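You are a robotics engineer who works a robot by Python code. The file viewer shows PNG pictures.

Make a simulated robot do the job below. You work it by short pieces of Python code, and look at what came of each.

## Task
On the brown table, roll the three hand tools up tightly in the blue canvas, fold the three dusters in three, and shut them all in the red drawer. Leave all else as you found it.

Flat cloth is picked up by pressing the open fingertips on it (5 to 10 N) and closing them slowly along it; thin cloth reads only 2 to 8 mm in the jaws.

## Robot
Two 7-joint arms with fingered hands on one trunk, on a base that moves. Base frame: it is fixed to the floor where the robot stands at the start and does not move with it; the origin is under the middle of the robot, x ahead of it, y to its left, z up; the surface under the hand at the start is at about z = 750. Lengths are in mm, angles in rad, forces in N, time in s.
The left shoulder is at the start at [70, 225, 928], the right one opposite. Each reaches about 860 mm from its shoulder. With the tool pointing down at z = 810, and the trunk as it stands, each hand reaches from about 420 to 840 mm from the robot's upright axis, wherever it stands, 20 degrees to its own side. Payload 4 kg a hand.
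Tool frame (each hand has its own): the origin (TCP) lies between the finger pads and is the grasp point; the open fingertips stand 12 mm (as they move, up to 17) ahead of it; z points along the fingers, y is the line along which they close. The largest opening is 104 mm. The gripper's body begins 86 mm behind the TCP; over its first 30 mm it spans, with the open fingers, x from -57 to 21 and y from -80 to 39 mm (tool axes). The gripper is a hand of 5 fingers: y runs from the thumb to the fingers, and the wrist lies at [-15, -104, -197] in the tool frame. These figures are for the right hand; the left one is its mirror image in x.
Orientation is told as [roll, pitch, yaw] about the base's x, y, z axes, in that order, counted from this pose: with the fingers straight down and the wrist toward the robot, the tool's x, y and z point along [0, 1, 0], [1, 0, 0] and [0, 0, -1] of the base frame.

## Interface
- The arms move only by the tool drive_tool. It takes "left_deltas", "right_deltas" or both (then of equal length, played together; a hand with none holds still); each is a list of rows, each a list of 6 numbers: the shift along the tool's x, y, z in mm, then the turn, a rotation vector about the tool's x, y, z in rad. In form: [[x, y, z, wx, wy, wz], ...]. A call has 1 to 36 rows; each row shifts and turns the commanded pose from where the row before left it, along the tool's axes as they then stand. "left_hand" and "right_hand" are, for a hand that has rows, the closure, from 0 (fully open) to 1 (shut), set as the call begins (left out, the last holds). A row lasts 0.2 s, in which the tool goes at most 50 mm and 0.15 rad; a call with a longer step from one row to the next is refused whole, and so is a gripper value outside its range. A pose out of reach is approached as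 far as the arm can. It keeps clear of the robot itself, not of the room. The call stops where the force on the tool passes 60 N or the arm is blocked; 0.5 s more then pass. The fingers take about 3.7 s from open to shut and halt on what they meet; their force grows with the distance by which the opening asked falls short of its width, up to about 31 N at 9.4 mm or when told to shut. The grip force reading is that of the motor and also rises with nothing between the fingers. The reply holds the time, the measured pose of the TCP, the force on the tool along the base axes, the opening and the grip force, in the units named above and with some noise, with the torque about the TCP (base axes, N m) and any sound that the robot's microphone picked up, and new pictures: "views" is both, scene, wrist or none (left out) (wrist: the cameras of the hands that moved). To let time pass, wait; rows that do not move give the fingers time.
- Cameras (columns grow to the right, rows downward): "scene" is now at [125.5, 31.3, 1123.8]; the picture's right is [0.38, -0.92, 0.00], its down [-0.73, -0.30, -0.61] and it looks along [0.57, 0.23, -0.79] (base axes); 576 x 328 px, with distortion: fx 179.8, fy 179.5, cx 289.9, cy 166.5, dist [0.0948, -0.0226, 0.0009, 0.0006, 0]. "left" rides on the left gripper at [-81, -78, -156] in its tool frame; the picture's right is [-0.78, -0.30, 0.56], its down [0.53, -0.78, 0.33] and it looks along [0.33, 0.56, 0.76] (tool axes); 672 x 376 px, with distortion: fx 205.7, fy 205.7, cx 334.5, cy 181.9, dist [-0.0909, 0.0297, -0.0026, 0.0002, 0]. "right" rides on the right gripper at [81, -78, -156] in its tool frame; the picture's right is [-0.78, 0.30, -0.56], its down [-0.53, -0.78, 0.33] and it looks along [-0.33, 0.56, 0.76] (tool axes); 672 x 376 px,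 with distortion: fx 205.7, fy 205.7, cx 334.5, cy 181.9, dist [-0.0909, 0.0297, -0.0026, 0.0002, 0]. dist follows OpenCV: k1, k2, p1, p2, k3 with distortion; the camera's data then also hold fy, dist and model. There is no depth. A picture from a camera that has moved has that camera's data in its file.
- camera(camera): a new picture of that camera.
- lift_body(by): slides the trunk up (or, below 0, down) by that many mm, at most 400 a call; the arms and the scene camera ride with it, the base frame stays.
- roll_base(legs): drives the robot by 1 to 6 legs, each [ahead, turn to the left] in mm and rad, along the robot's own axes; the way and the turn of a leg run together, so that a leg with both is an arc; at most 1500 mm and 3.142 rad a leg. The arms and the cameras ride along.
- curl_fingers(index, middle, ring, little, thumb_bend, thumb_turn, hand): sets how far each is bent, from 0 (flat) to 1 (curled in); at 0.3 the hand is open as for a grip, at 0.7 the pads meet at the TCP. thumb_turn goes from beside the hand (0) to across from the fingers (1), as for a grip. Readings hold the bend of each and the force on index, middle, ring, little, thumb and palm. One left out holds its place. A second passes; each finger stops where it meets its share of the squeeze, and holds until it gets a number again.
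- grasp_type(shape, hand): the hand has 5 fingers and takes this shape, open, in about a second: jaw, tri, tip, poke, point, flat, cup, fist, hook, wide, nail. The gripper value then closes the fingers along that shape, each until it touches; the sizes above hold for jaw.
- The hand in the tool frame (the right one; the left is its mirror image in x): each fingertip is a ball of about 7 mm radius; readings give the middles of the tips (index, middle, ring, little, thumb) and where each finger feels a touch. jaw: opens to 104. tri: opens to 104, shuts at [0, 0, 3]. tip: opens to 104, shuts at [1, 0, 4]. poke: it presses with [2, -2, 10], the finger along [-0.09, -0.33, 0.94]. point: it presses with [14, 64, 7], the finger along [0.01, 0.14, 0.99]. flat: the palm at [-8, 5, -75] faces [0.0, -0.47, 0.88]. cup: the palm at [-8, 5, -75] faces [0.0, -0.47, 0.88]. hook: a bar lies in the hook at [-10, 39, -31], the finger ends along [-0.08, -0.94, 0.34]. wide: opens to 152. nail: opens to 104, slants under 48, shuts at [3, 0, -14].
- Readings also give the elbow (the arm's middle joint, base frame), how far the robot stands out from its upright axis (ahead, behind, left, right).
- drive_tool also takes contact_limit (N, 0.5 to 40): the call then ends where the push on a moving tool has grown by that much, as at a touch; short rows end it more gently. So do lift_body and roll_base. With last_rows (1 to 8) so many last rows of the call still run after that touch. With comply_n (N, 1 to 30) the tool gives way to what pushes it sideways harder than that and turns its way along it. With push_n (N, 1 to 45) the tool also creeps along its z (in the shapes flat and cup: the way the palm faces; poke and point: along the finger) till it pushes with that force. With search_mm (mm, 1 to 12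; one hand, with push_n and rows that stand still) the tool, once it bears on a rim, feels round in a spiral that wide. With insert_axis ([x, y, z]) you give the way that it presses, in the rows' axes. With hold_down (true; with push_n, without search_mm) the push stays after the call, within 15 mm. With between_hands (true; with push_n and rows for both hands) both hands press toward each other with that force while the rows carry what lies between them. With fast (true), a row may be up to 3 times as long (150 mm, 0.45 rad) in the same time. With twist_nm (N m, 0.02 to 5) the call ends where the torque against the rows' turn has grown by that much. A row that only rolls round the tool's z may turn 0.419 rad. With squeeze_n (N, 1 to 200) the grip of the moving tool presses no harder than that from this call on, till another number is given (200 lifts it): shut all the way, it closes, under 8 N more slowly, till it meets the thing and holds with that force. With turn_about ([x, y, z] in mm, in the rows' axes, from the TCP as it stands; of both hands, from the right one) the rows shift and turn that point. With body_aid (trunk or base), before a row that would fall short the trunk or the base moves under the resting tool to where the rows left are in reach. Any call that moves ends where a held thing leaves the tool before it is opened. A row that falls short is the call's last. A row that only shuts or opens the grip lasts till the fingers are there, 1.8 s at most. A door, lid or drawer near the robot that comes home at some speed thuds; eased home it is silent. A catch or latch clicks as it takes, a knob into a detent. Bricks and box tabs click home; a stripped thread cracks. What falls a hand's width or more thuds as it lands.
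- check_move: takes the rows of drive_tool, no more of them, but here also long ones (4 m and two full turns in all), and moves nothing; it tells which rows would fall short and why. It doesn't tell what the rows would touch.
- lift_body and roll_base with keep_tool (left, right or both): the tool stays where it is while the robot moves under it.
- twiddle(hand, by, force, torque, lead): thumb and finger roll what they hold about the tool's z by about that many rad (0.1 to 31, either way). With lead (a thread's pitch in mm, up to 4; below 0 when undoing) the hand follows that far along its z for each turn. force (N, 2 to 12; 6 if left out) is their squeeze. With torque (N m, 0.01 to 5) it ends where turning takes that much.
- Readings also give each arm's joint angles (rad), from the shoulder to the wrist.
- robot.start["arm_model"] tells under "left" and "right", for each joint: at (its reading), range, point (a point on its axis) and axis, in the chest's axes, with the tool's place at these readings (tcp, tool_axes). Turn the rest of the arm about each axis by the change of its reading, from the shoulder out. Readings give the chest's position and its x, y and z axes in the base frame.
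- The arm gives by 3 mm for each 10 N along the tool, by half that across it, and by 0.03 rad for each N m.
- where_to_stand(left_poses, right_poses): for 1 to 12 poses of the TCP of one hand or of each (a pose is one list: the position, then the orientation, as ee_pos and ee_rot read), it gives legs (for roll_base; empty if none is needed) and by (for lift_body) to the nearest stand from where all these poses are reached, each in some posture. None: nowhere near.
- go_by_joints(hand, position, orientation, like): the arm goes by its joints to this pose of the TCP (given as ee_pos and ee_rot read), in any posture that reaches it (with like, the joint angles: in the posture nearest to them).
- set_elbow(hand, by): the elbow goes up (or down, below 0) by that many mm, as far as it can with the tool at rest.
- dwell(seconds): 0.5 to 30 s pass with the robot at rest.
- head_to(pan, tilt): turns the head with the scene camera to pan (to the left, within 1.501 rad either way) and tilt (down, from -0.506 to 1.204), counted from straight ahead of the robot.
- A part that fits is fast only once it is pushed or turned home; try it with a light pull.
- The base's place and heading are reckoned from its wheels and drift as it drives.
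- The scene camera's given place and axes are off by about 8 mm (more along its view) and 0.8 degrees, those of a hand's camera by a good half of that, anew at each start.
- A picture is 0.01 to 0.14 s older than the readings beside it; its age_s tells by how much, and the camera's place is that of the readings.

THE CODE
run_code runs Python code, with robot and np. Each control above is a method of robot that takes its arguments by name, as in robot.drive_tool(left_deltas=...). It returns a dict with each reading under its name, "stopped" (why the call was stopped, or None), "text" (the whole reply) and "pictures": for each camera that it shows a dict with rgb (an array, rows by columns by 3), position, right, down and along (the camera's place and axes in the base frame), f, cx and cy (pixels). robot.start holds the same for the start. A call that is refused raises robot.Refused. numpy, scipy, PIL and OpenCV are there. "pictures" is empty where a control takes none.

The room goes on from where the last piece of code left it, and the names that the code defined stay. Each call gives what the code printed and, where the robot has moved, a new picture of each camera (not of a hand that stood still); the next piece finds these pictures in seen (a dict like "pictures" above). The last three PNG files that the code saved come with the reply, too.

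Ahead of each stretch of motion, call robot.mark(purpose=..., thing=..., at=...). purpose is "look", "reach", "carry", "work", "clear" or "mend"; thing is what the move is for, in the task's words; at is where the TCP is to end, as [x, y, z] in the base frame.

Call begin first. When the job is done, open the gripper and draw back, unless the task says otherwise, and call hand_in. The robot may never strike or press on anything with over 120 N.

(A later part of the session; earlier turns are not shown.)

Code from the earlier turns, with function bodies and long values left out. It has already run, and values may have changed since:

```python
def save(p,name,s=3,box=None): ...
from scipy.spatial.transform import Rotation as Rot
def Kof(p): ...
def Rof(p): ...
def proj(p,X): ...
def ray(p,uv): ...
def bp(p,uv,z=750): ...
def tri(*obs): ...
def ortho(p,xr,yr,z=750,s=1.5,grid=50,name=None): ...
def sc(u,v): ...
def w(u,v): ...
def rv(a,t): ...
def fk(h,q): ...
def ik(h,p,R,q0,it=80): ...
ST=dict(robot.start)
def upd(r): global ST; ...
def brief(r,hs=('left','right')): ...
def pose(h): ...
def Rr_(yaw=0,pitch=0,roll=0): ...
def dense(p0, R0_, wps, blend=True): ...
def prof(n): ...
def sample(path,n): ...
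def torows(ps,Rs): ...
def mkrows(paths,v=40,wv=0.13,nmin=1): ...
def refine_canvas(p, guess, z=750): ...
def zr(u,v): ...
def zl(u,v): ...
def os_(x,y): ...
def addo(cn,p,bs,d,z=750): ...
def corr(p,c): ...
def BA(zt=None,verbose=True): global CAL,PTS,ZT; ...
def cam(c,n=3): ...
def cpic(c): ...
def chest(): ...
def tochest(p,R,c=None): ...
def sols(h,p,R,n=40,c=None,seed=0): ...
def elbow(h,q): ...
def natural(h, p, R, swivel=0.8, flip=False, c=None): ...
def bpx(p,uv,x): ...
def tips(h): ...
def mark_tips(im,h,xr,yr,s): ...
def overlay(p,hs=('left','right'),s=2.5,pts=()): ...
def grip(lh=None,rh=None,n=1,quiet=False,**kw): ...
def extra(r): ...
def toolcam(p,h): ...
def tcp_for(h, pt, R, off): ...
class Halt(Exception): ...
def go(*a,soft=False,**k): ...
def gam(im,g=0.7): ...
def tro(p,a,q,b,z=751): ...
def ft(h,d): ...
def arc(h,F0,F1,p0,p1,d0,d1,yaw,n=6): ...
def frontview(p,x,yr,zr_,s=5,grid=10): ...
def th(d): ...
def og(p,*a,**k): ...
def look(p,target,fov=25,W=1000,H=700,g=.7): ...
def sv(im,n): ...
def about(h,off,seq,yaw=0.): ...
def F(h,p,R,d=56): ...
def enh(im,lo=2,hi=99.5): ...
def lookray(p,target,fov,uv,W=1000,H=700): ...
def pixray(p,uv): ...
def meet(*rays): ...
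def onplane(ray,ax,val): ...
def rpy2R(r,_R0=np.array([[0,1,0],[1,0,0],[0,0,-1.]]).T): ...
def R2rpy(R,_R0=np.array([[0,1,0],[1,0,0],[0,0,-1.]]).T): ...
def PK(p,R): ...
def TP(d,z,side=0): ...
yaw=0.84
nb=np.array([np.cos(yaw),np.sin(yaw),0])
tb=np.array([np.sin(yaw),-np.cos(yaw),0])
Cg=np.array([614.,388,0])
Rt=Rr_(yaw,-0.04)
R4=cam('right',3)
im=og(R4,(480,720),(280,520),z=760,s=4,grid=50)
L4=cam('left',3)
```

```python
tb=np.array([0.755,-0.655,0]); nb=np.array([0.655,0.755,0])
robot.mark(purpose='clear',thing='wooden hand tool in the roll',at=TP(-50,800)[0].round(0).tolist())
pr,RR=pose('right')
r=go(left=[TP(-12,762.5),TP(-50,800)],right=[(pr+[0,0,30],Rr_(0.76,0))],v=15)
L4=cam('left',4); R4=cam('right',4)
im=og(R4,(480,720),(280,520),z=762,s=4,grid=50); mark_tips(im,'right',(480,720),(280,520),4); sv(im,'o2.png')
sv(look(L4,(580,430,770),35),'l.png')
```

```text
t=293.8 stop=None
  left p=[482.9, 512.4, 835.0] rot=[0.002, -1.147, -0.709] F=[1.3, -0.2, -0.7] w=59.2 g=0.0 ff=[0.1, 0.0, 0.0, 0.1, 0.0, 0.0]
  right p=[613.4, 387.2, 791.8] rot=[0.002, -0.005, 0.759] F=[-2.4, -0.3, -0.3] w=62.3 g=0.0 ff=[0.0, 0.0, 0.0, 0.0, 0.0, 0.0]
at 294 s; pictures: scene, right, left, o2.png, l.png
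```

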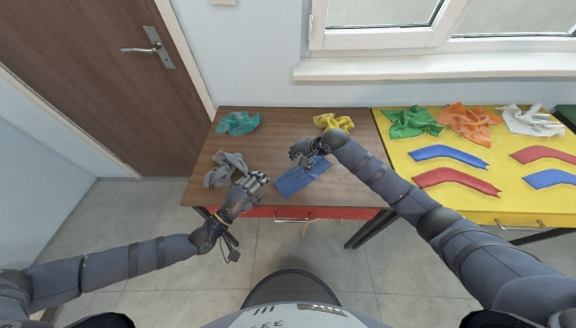

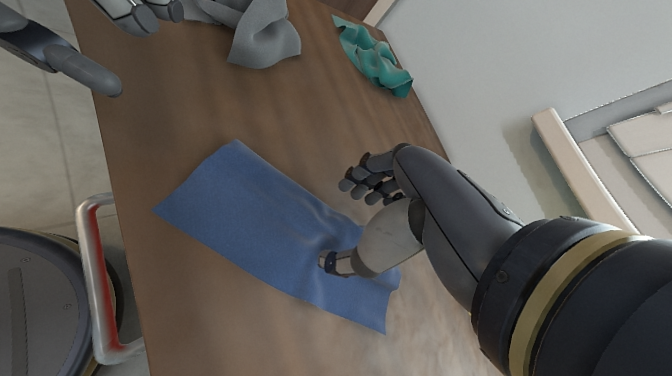

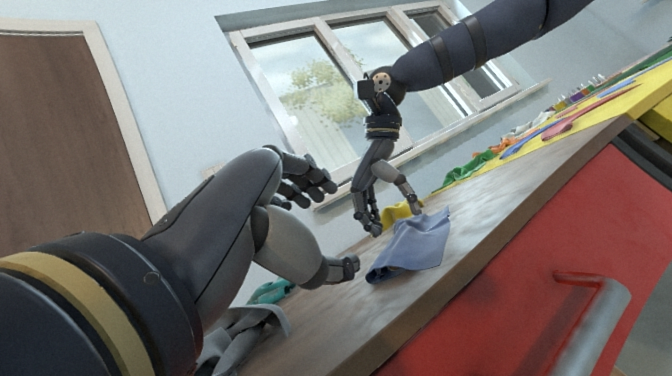

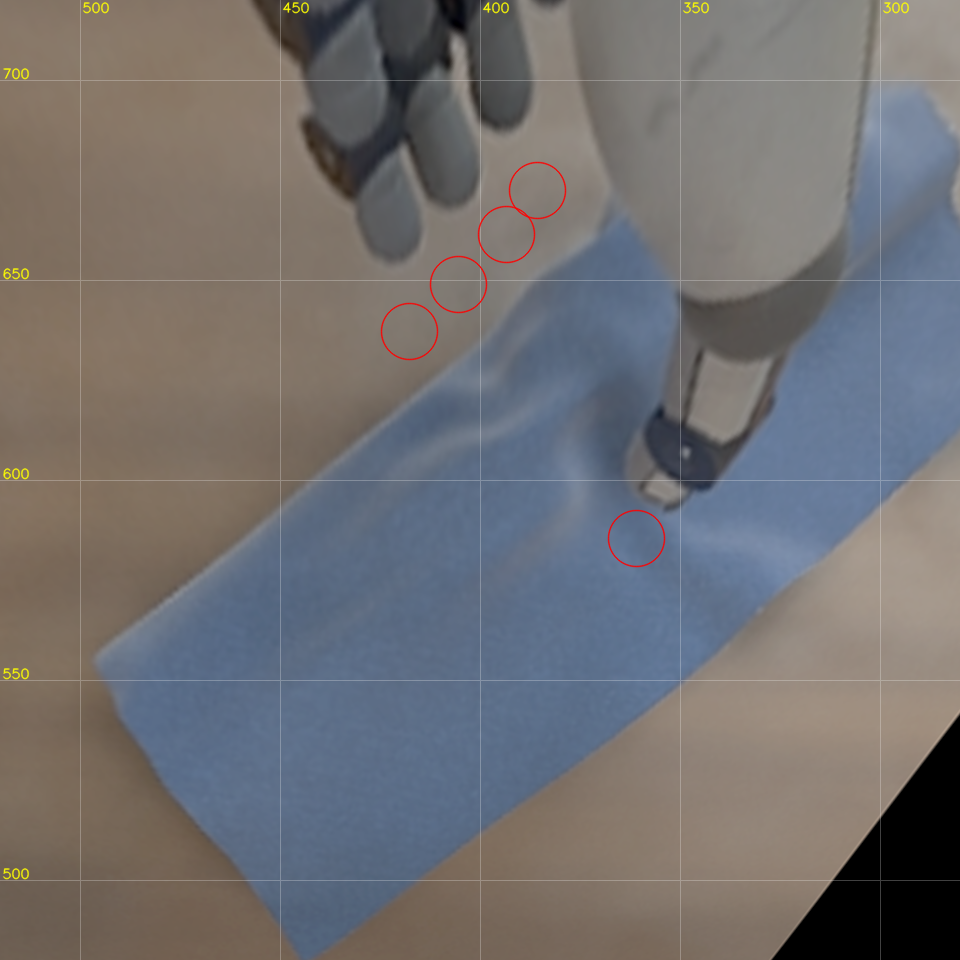

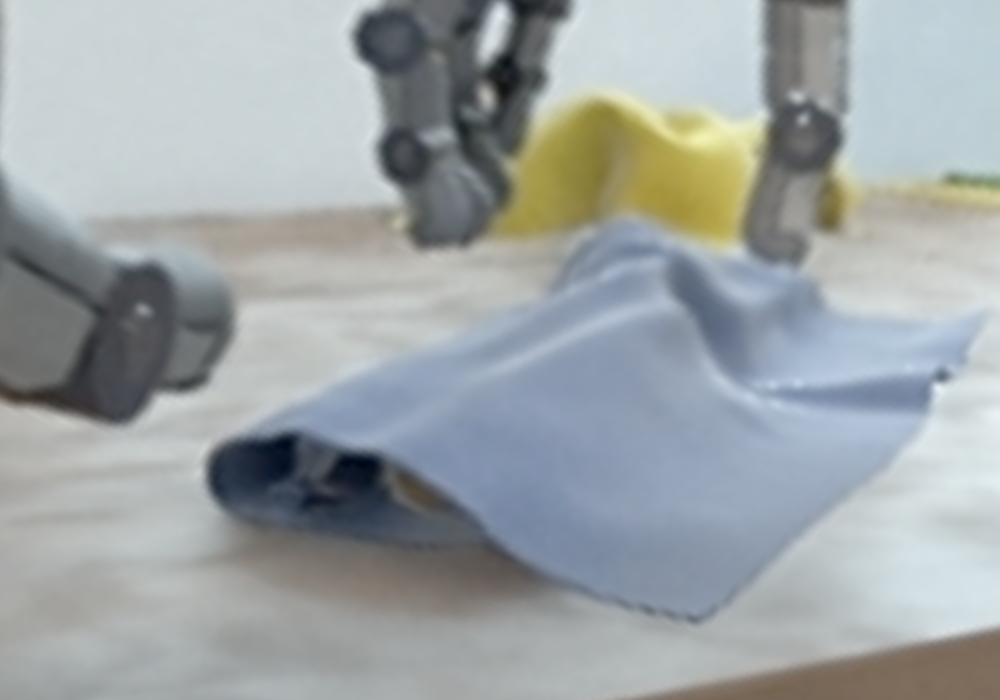

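```python
yaw=0.74; nb=np.array([np.cos(yaw),np.sin(yaw),0]); tb=np.array([np.sin(yaw),-np.cos(yaw),0])
Rg=Rr_(yaw,0.0); Cg=np.array([600.,398,0])
robot.mark(purpose='reach',thing='blue canvas roll',at=(Cg+[0,0,760]).round(0).tolist())
r=go(right=[(Cg+[0,0,780],Rg),(Cg+[0,0,760],Rg)],v=9,hold=1)
print(tips('right').round(0))
r=grip(rh=1.0,n=9,squeeze_n=25)
print(tips('right').round(0),ST['right_fingertips'])
L4=cam('left',4); R4=cam('right',4)
sv(look(L4,(580,430,770),35),'l.png')
sv(look(R4,(595,405,770),70),'r.png')
```

```text
t=295.5 stop=None
  right p=[599.6, 398.4, 761.3] rot=[0.0, 0.003, 0.742] F=[-1.8, -0.1, 3.4] w=62.3 g=0.0 ff=[0.0, 1.9, 0.1, 0.1, 0.0, 0.0]
   >> right_touch: [-, [-8.2, 38.6, 12.0], -, -, -]
[[624. 428. 757.]
 [635. 416. 757.]
 [648. 404. 761.]
 [659. 396. 773.]
 [571. 373. 759.]]
t=300.0 stop=None
  right p=[600.6, 398.5, 764.3] rot=[-0.003, 0.0, 0.742] F=[-1.7, -1.3, 7.5] w=7.1 g=24.9 ff=[1.8, 8.0, 3.0, 0.0, 2.0, 0.1]
   >> left_mean force: [1.12, 0.11, -0.35]
   >> right_mean force: [-1.09, 0.54, 5.45]
   >> right_touch: [[7.6, 9.0, 6.0], [-11.2, 8.0, 6.3], [-25.0, 4.7, 3.9], -, [0.8, -27.2, 4.2]]
[[607. 414. 757.]
 [617. 398. 757.]
 [624. 383. 765.]
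 [630. 369. 776.]
 [574. 377. 760.]] [[7.4, 15.1, 7.5], [-11.3, 12.0, 7.1], [-27.6, 6.5, -0.5], [-42.2, 1.6, -11.4], [1.6, -34.0, 4.1]]
at 300 s; pictures: scene, right, l.png, r.png
```

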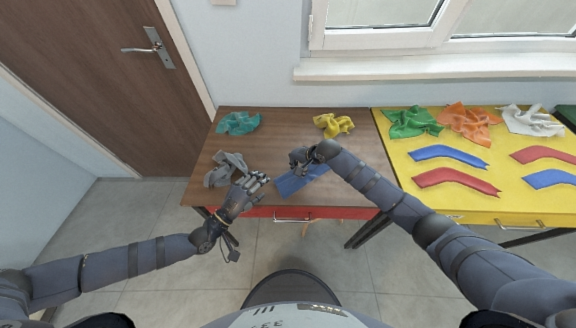

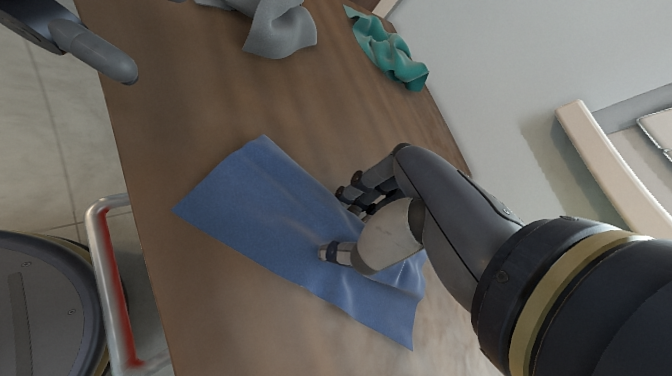

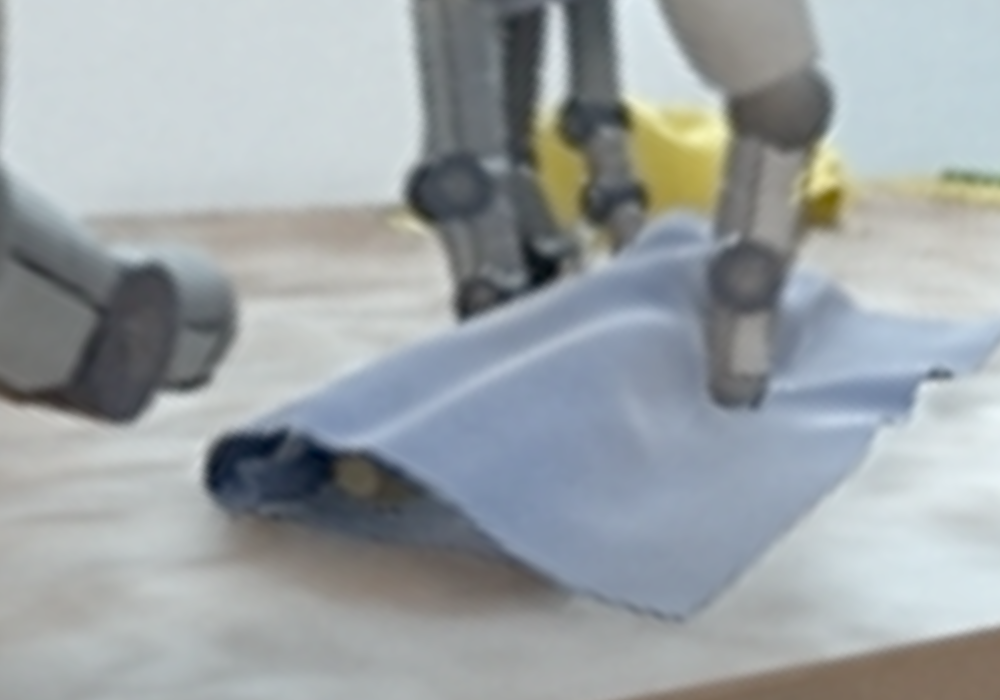

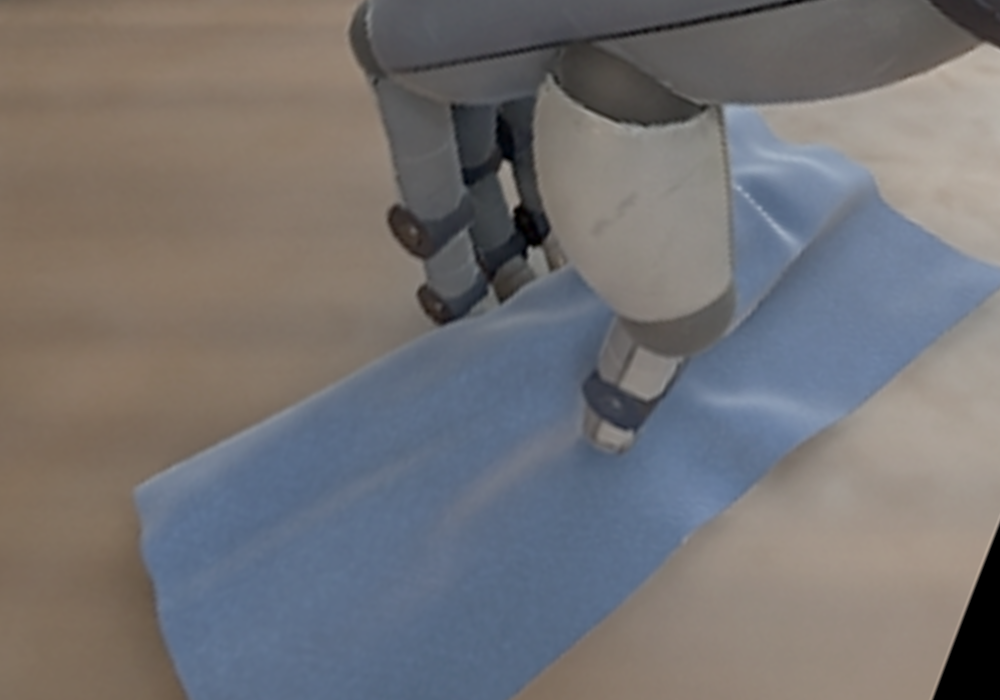

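```python
pp,RR=pose('right')
robot.mark(purpose='work',thing='blue canvas roll',at=(pp+[0,0,20]).round(0).tolist())
r=go(right=[(pp+[0,0,20],Rg)],v=4,hold=1,soft=True)
print(ST['right_fingertips'])
L4=cam('left',3); R4=cam('right',3)
sv(look(L4,(580,430,770),40),'l.png')
sv(look(R4,(595,405,775),85),'r.png')
```

```text
t=302.2 stop=None
  right p=[600.2, 397.7, 780.0] rot=[-0.002, 0.005, 0.742] F=[-1.1, -0.9, -3.9] w=2.5 g=25.0 ff=[3.5, 11.1, 1.5, 0.1, 6.3, 0.0]
   >> right_touch: [[5.6, 8.1, 6.1], [-9.8, 9.2, 9.1], [-22.4, 4.5, 7.6], -, [-0.3, -28.1, 6.1]]
[[7.3, 13.6, 6.7], [-11.1, 13.0, 8.0], [-26.9, 6.2, -1.6], [-42.2, 1.6, -11.4], [-0.3, -33.4, 4.5]]
at 305 s; pictures: scene, right, l.png, r.png
```

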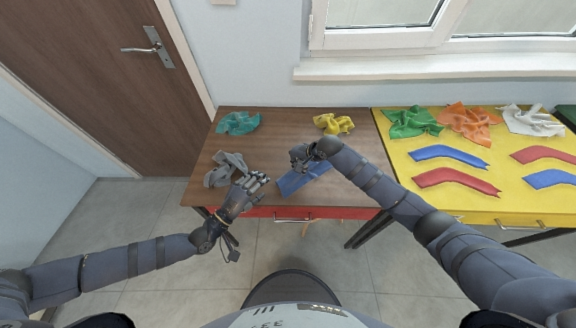

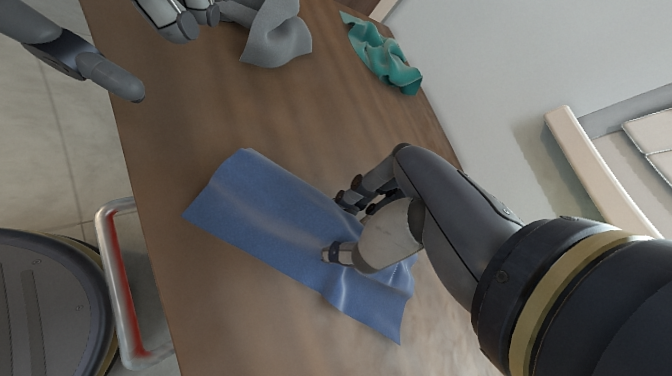

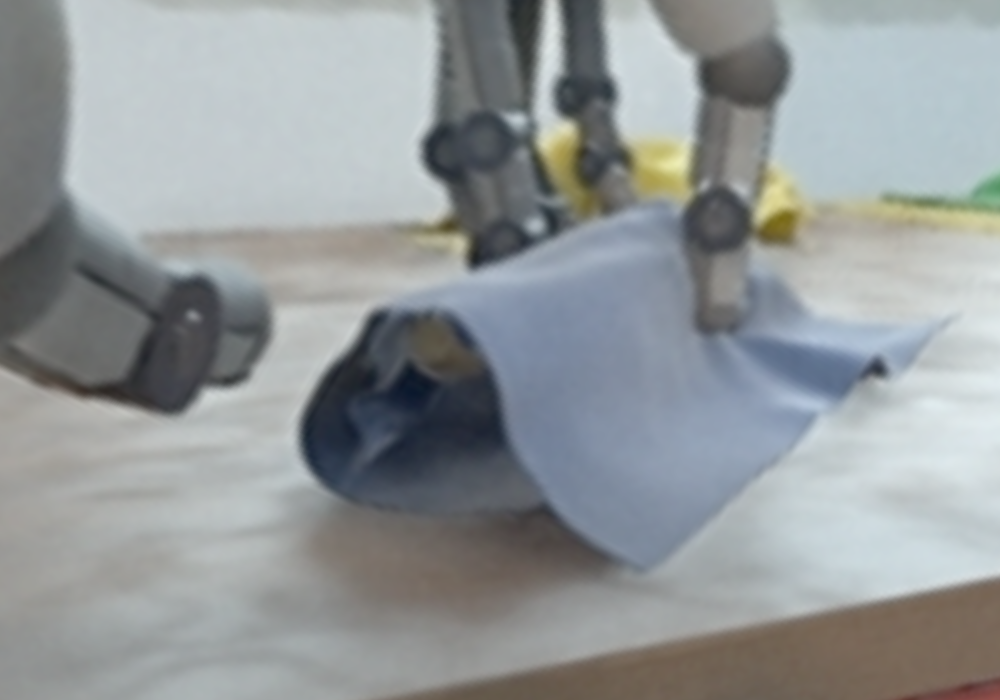

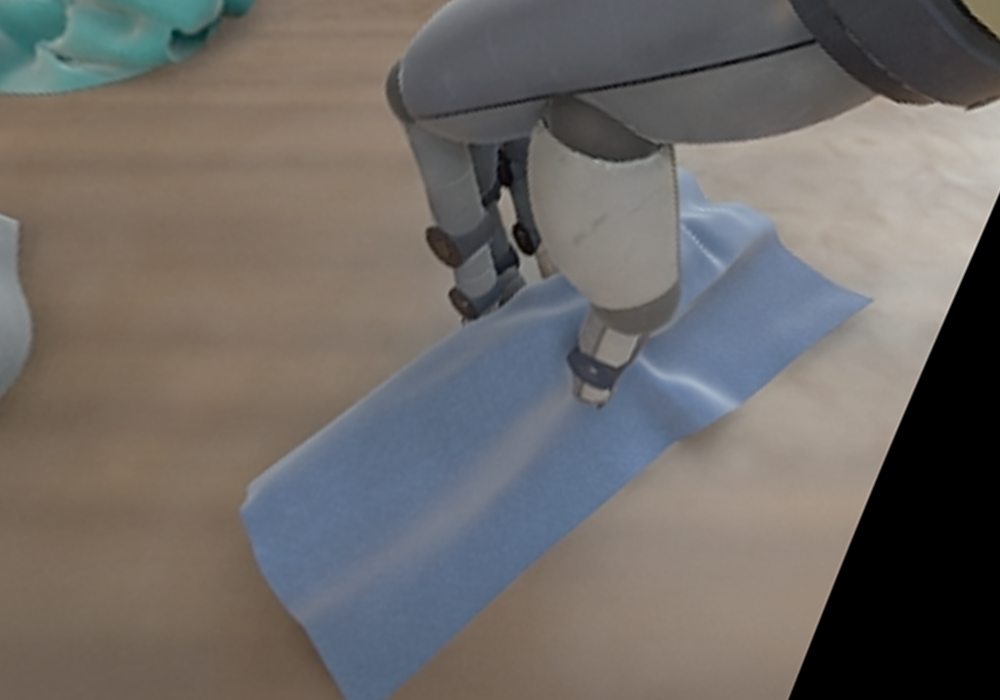

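```python
pp,RR=pose('right')
robot.mark(purpose='work',thing='blue canvas roll',at=(pp+[0,0,28]).round(0).tolist())
r=go(right=[(pp+[0,0,28],Rg)],v=7,soft=True)
print(ST['right_fingertips'])
L4=cam('left',1); R4=cam('right',1); S=cam('scene',1)
sv(look(L4,(590,420,785),45),'l.png')
sv(look(R4,(600,400,795),95),'r.png')
```

```text
t=307.1 stop=None
  right p=[600.5, 397.2, 807.7] rot=[0.002, 0.0, 0.737] F=[0.4, -1.0, -2.2] w=0.0 g=25.2 ff=[0.0, 0.0, 0.0, 0.0, 0.0, 0.0]
  heard: thud
   >> heard: thud
[[5.8, 0.4, 3.4], [-14.3, 1.3, 5.1], [-27.1, 4.2, -1.5], [-42.2, 1.6, -11.4], [-2.3, -12.1, 1.9]]
at 308 s; pictures: scene, right, l.png, r.png
```

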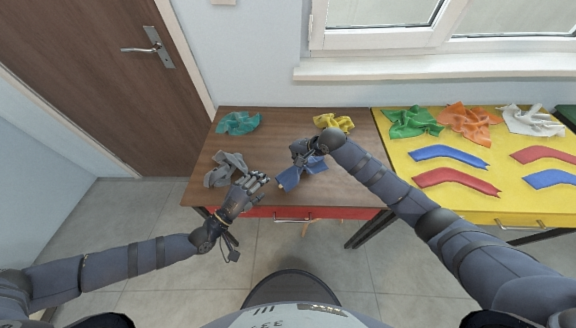

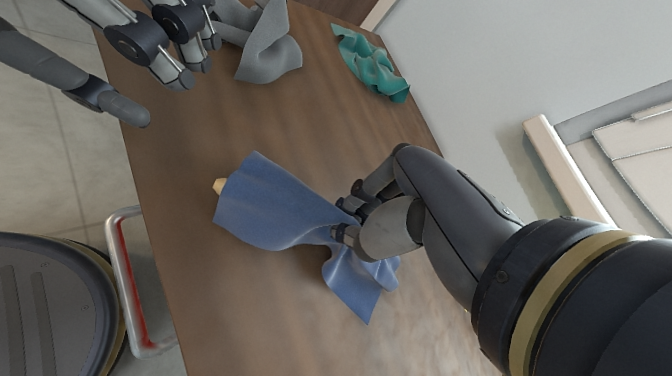

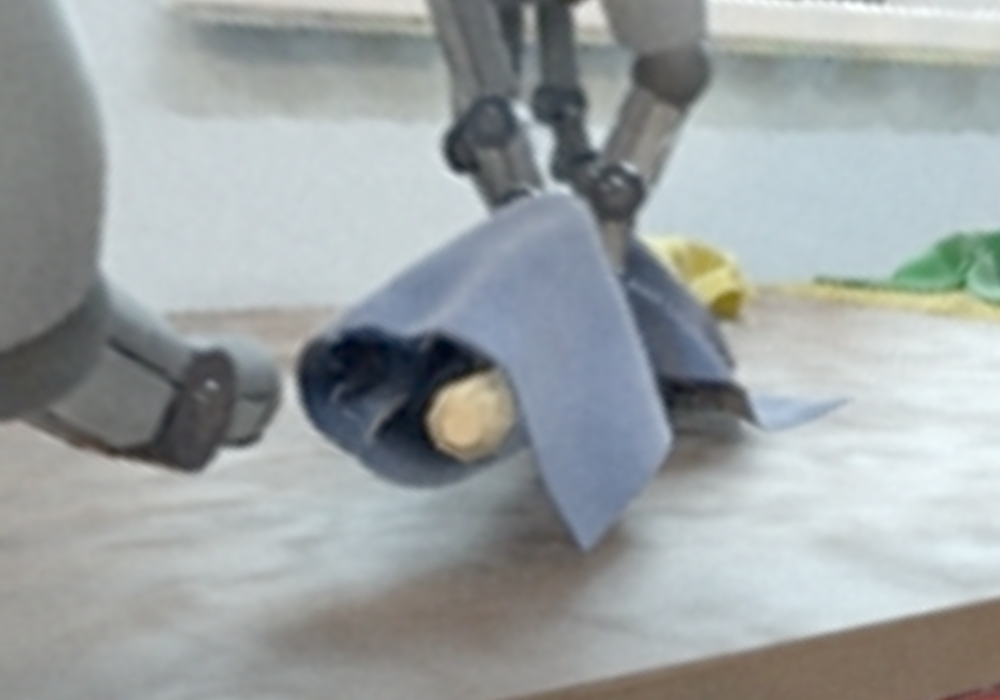

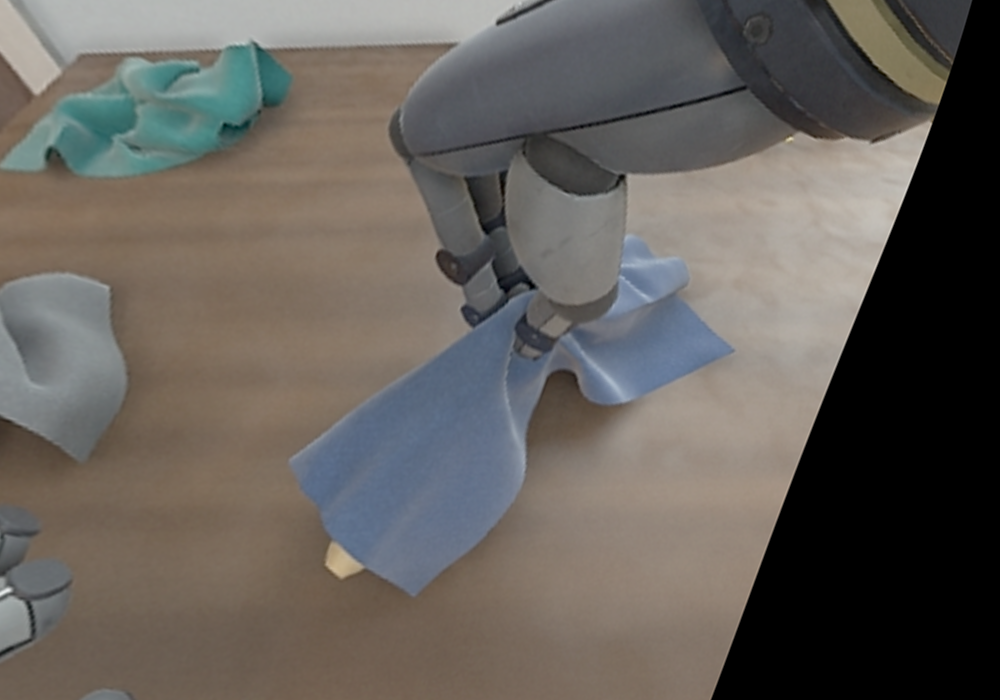

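```python
pp,RR=pose('right')
robot.mark(purpose='mend',thing='blue canvas roll',at=[600,415,815])
r=go(right=[(pp+[3,4,10],Rr_(0.6,0)),((605,415,818),Rr_(-0.1,0))],v=8,wv=0.07,soft=True)
L4=cam('left',1); R4=cam('right',1); S=cam('scene',1)
sv(look(L4,(590,440,785),70),'l.png')
sv(og(R4,(460,760),(250,580),z=765,s=3,grid=50),'o.png')
```

```text
t=310.9 stop=None
  right p=[605.1, 415.6, 818.0] rot=[-0.002, -0.002, -0.101] F=[-0.4, -3.2, -2.2] w=0.0 g=24.8 ff=[0.0, 0.0, 0.0, 0.0, 0.1, 0.0]
at 311 s; pictures: scene, right, l.png, o.png
```

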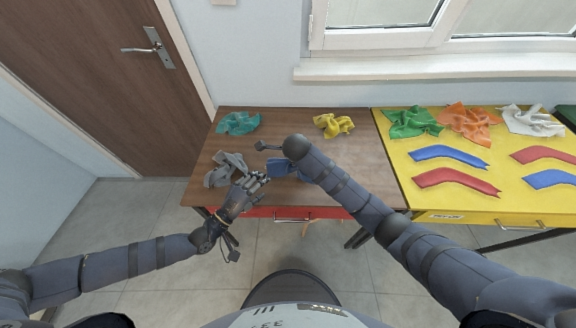

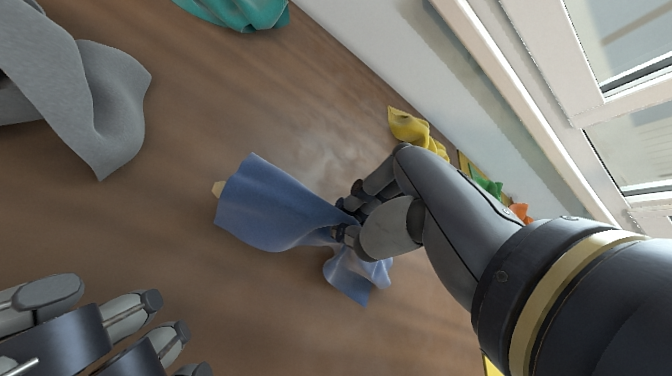

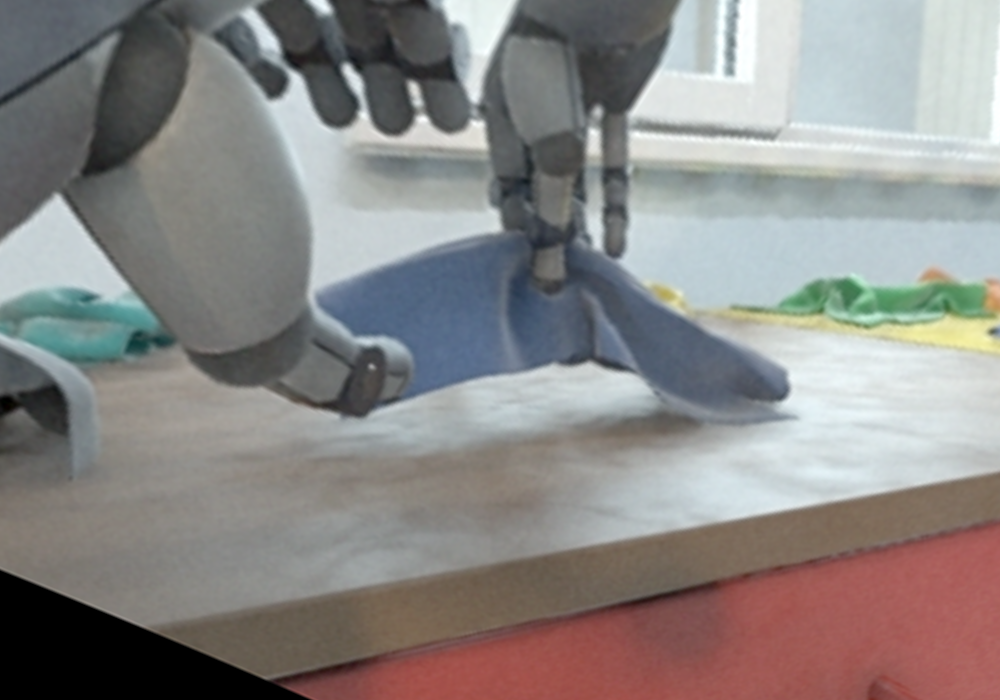

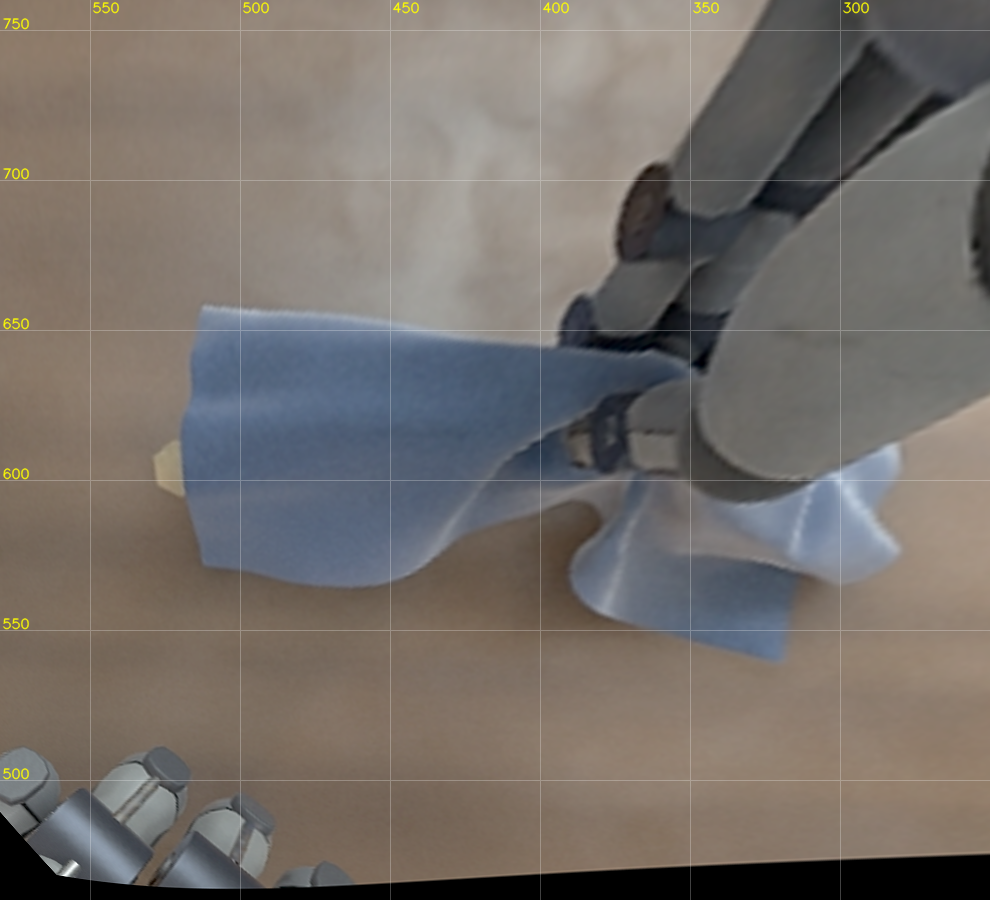

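```python
Rle=Rr_(-0.15,-0.87)
robot.mark(purpose='mend',thing='blue canvas roll',at=[535,418,780])
go(left=[((405,545,775),Rle)],right=[((512,416,818),Rr_(-0.05,0)),((538,416,782),Rr_(-0.05,0))],check=True)
r=go(left=[((420,545,810),Rle),((400,545,780),Rle)],right=[((514,416,818),Rr_(-0.05,0))],v=14,lh=0.73,soft=True)
r=go(right=[((526,416,797),Rr_(-0.05,0)),((540,416,782),Rr_(-0.05,0))],v=7,soft=True)
L4=cam('left',2); R4=cam('right',2)
sv(look(L4,(520,420,770),90),'l.png')
sv(og(R4,(420,700),(250,580),z=760,s=3,grid=50),'o.png')
```

```text
7 rows: every row is in reach
left fingertips at the last pose, as now bent (base frame): [[431.0, 535.0, 800.0], [433.0, 552.0, 800.0], [433.0, 568.0, 804.0], [427.0, 585.0, 812.0], [382.0, 548.0, 744.0]]
right fingertips at the last pose, as now bent (base frame): [[538.0, 422.0, 780.0], [538.0, 403.0, 778.0], [540.0, 389.0, 785.0], [537.0, 374.0, 794.0], [526.0, 414.0, 781.0]]
t=315.0 stop=None
  left p=[399.9, 544.8, 779.6] rot=[-0.002, -0.873, -0.15] F=[1.5, 0.5, 1.2] w=27.6 g=0.0 ff=[0.1, 0.0, 0.0, 0.0, 0.0, 0.1]
  right p=[513.1, 416.1, 818.6] rot=[0.0, 0.0, -0.052] F=[-0.9, -1.0, -0.7] w=0.0 g=24.5 ff=[0.1, 0.1, 0.1, 0.0, 0.1, 0.0]
t=317.1 stop=None
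  right p=[540.3, 417.6, 786.7] rot=[0.002, -0.002, -0.052] F=[-1.7, 0.0, 7.7] w=0.0 g=24.9 ff=[0.0, 0.0, 0.0, 0.0, 0.0, 0.0]
at 317 s; pictures: scene, right, left, l.png, o.png
```

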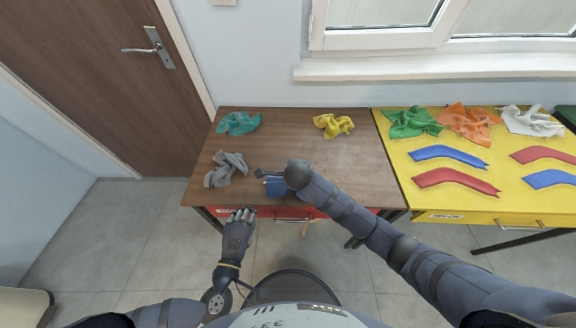

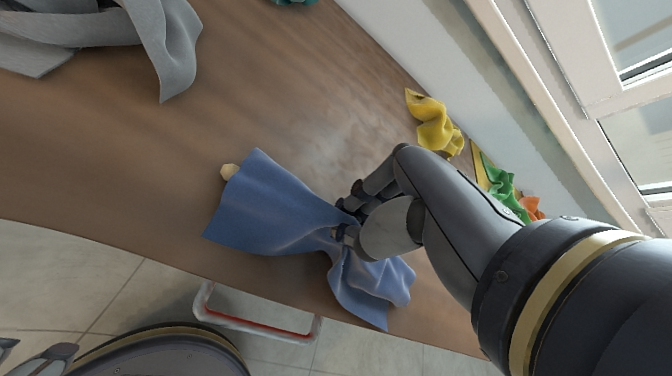

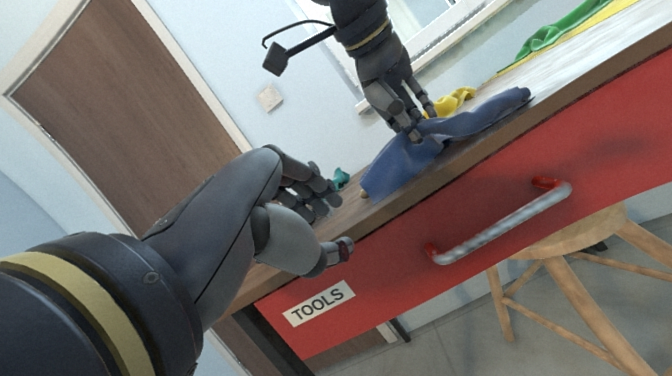

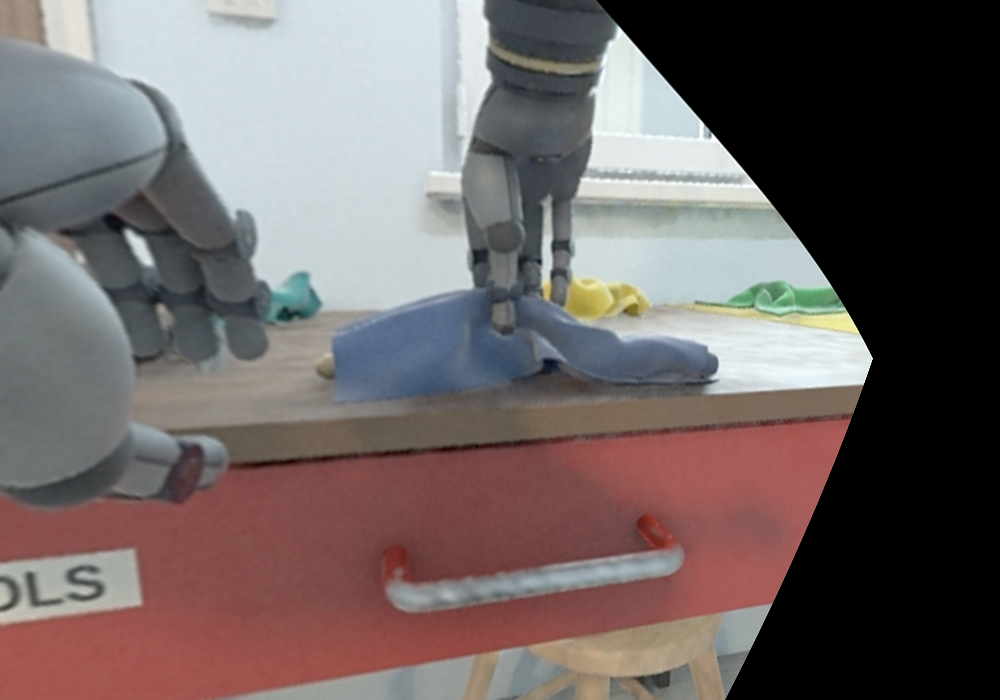

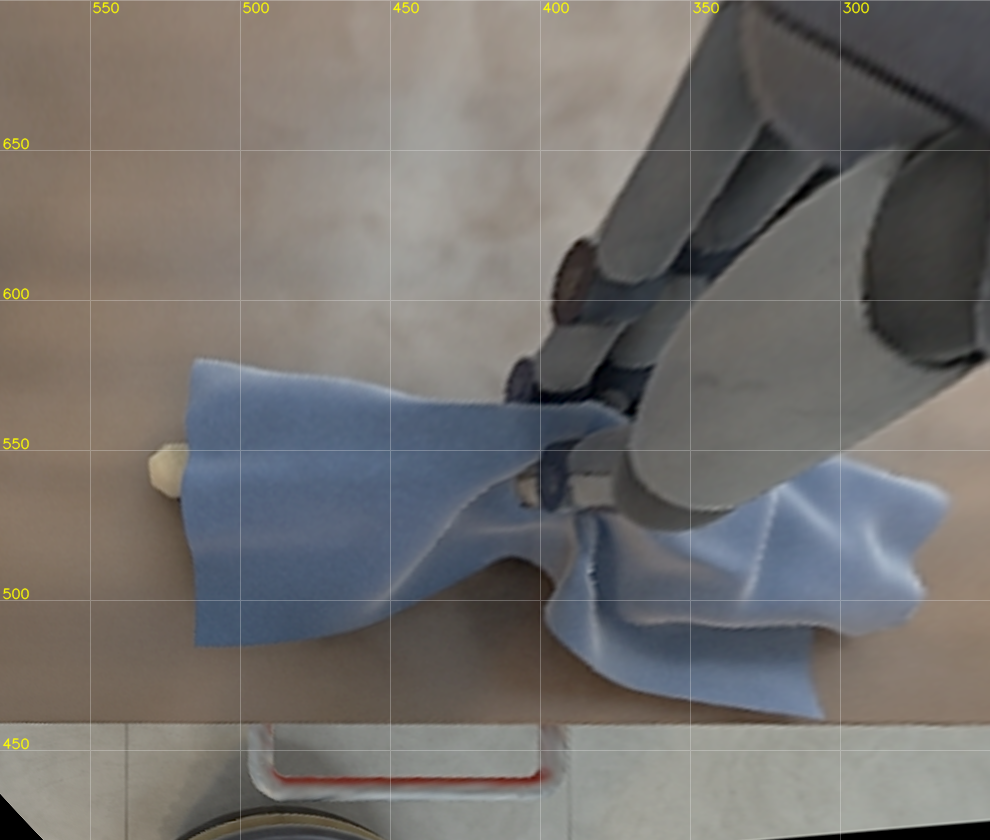

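```python
pp,RR=pose('right')
robot.mark(purpose='clear',thing='blue canvas roll',at=[480,290,830])
r=go(right=[(pp+[0,0,2],RR)],nmin=5,rh=0.62,squeeze_n=200,soft=True,quiet=True)
r=go(right=[(pp+[0,0,35],RR),((480,270,835),Rr_(0.15,-0.2))],v=35,soft=True)
L4=cam('left',3); R4=cam('right',3); S=cam('scene',4)
sv(look(L4,(520,420,770),80),'l.png')
sv(og(R4,(420,700),(230,580),z=758,s=3,grid=50),'o.png')
sv(look(R4,(520,390,760),100),'r.png')
```

```text
t=322.9 stop=None
  right p=[479.9, 269.7, 834.4] rot=[0.005, -0.204, 0.155] F=[1.1, -2.8, -0.1] w=38.8 g=0.1 ff=[0.0, 0.0, 0.0, 0.0, 0.0, 0.0]
at 323 s; pictures: scene, right, l.png, o.png, r.png
```

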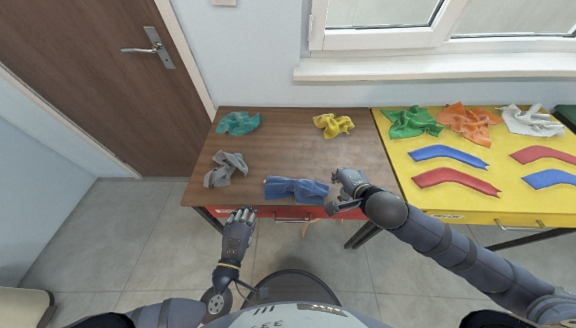

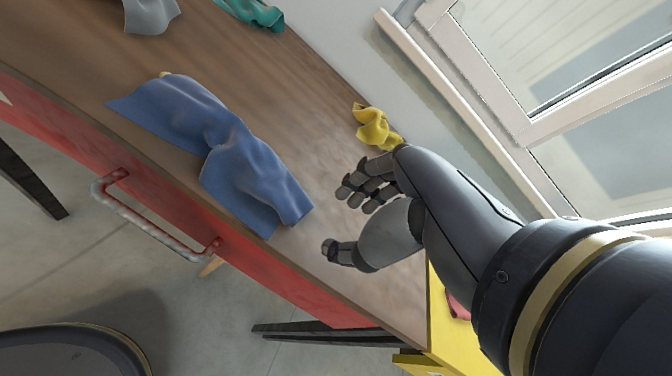

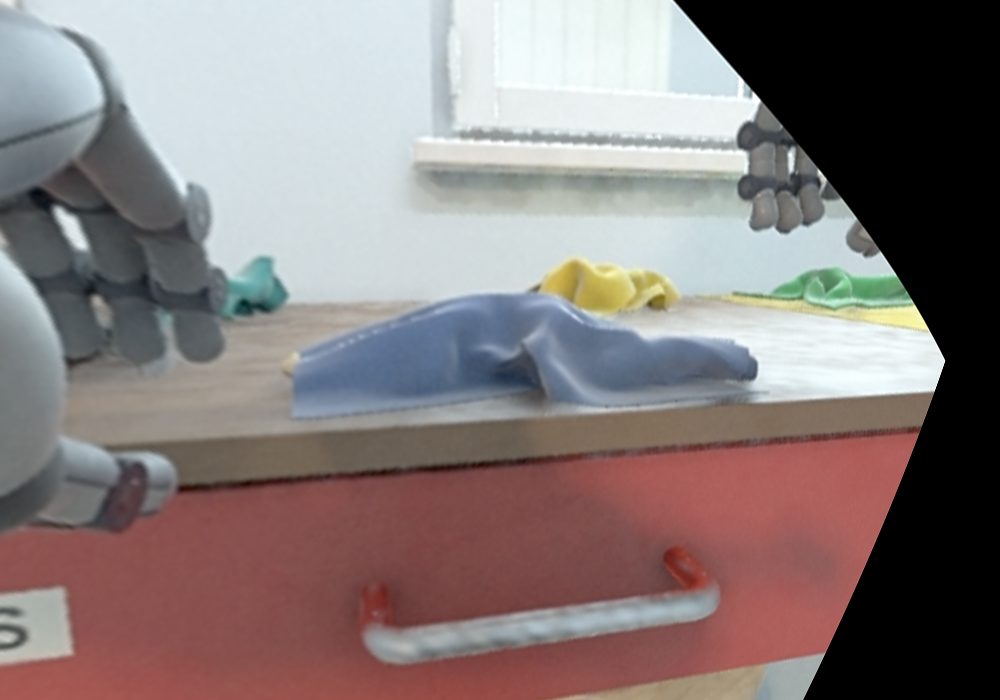

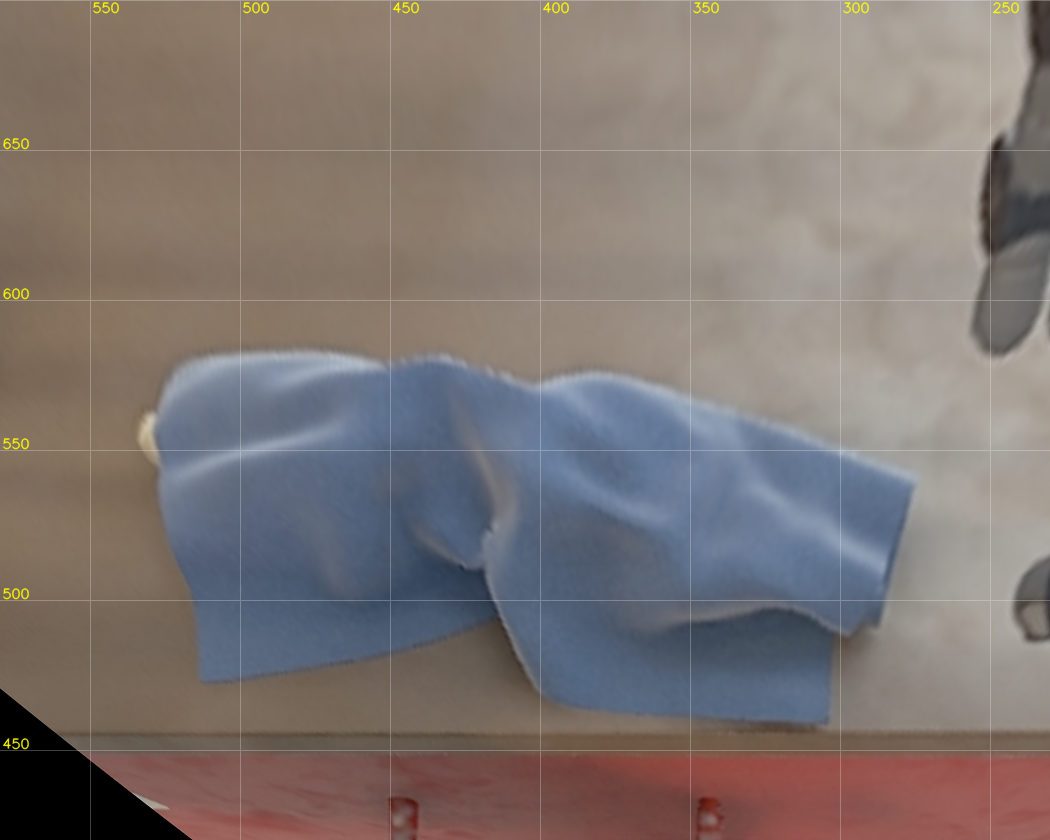

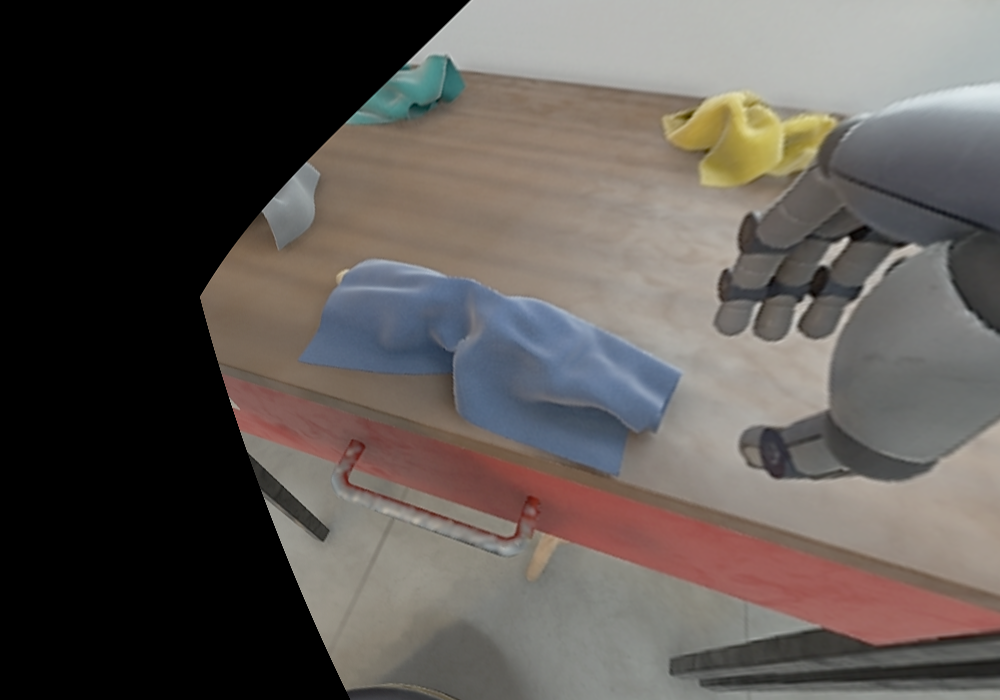

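```python
def rows_from(h,poses,start=None):
    p,R=start if start is not None else pose(h); out=[]
    for q,Q in poses:
        q=np.array(q,float)
        out.append([float(v) for v in np.r_[R.T@(q-p),Rot.from_matrix(R.T@Q).as_rotvec()]]); p,R=q,Q
    return out
def play(left=None,right=None,lh=None,rh=None,quiet=False,**kw):
    a={}
    if left is not None: a['left_deltas']=rows_from('left',left)
    if right is not None: a['right_deltas']=rows_from('right',right)
    if lh is not None: a['left_hand']=lh
    if rh is not None: a['right_hand']=rh
    r=upd(robot.drive_tool(**a,**kw))
    if not quiet: brief(r,[h for h in('left','right') if h+'_deltas' in a]); extra(r)
    return r
RL=Rr_(-0.22,-0.6); RRr=Rr_(0.22,-0.6)
FL=np.array([499,503,758.]); FR=np.array([484,319,758.])
robot.mark(purpose='reach',thing='blue canvas corners',at=F('left',FL,RL,58)[0].round(0).tolist())
wl=[F('left',FL+[-10,5,45],RL,58),F('left',FL+[0,0,12],RL,58)]; wr=[F('right',FR+[-10,-5,45],RRr,58),F('right',FR+[0,0,12],RRr,58)]
go(left=wl,right=wr,check=True)
r=go(left=wl,right=wr,v=25,lh=0.59,rh=0.59)
print(tips('left').round(0),tips('right').round(0))
L4=cam('left',3); R4=cam('right',3)
sv(look(L4,(480,490,760),60),'l.png')
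sv(look(R4,(480,330,760),60),'r.png')
```

```text
6 rows: every row is in reach
left fingertips at the last pose, as now bent (base frame): [[491.0, 496.0, 766.0], [494.0, 513.0, 765.0], [497.0, 529.0, 769.0], [495.0, 545.0, 780.0], [457.0, 510.0, 742.0]]
right fingertips at the last pose, as now bent (base frame): [[481.0, 326.0, 769.0], [484.0, 310.0, 769.0], [486.0, 294.0, 772.0], [484.0, 277.0, 783.0], [437.0, 311.0, 738.0]]
t=324.6 stop=None
  left p=[472.9, 506.0, 756.8] rot=[-0.002, -0.595, -0.222] F=[1.6, 0.6, 1.5] w=41.9 g=0.0 ff=[0.1, 0.0, 0.0, 0.0, 0.3, 0.1]
  right p=[457.9, 315.5, 756.8] rot=[0.0, -0.599, 0.22] F=[-1.9, -3.0, -0.3] w=41.5 g=0.1 ff=[0.0, 0.0, 0.0, 0.1, 0.1, 0.1]
   >> left_touch: [-, -, -, -, [2.1, -23.2, 6.9]]
[[497. 494. 770.]
 [500. 511. 769.]
 [503. 527. 772.]
 [501. 543. 784.]
 [451. 512. 738.]] [[482. 326. 769.]
 [486. 310. 770.]
 [486. 294. 773.]
 [485. 279. 783.]
 [436. 311. 739.]]
at 325 s; pictures: scene, right, left, l.png, r.png
```

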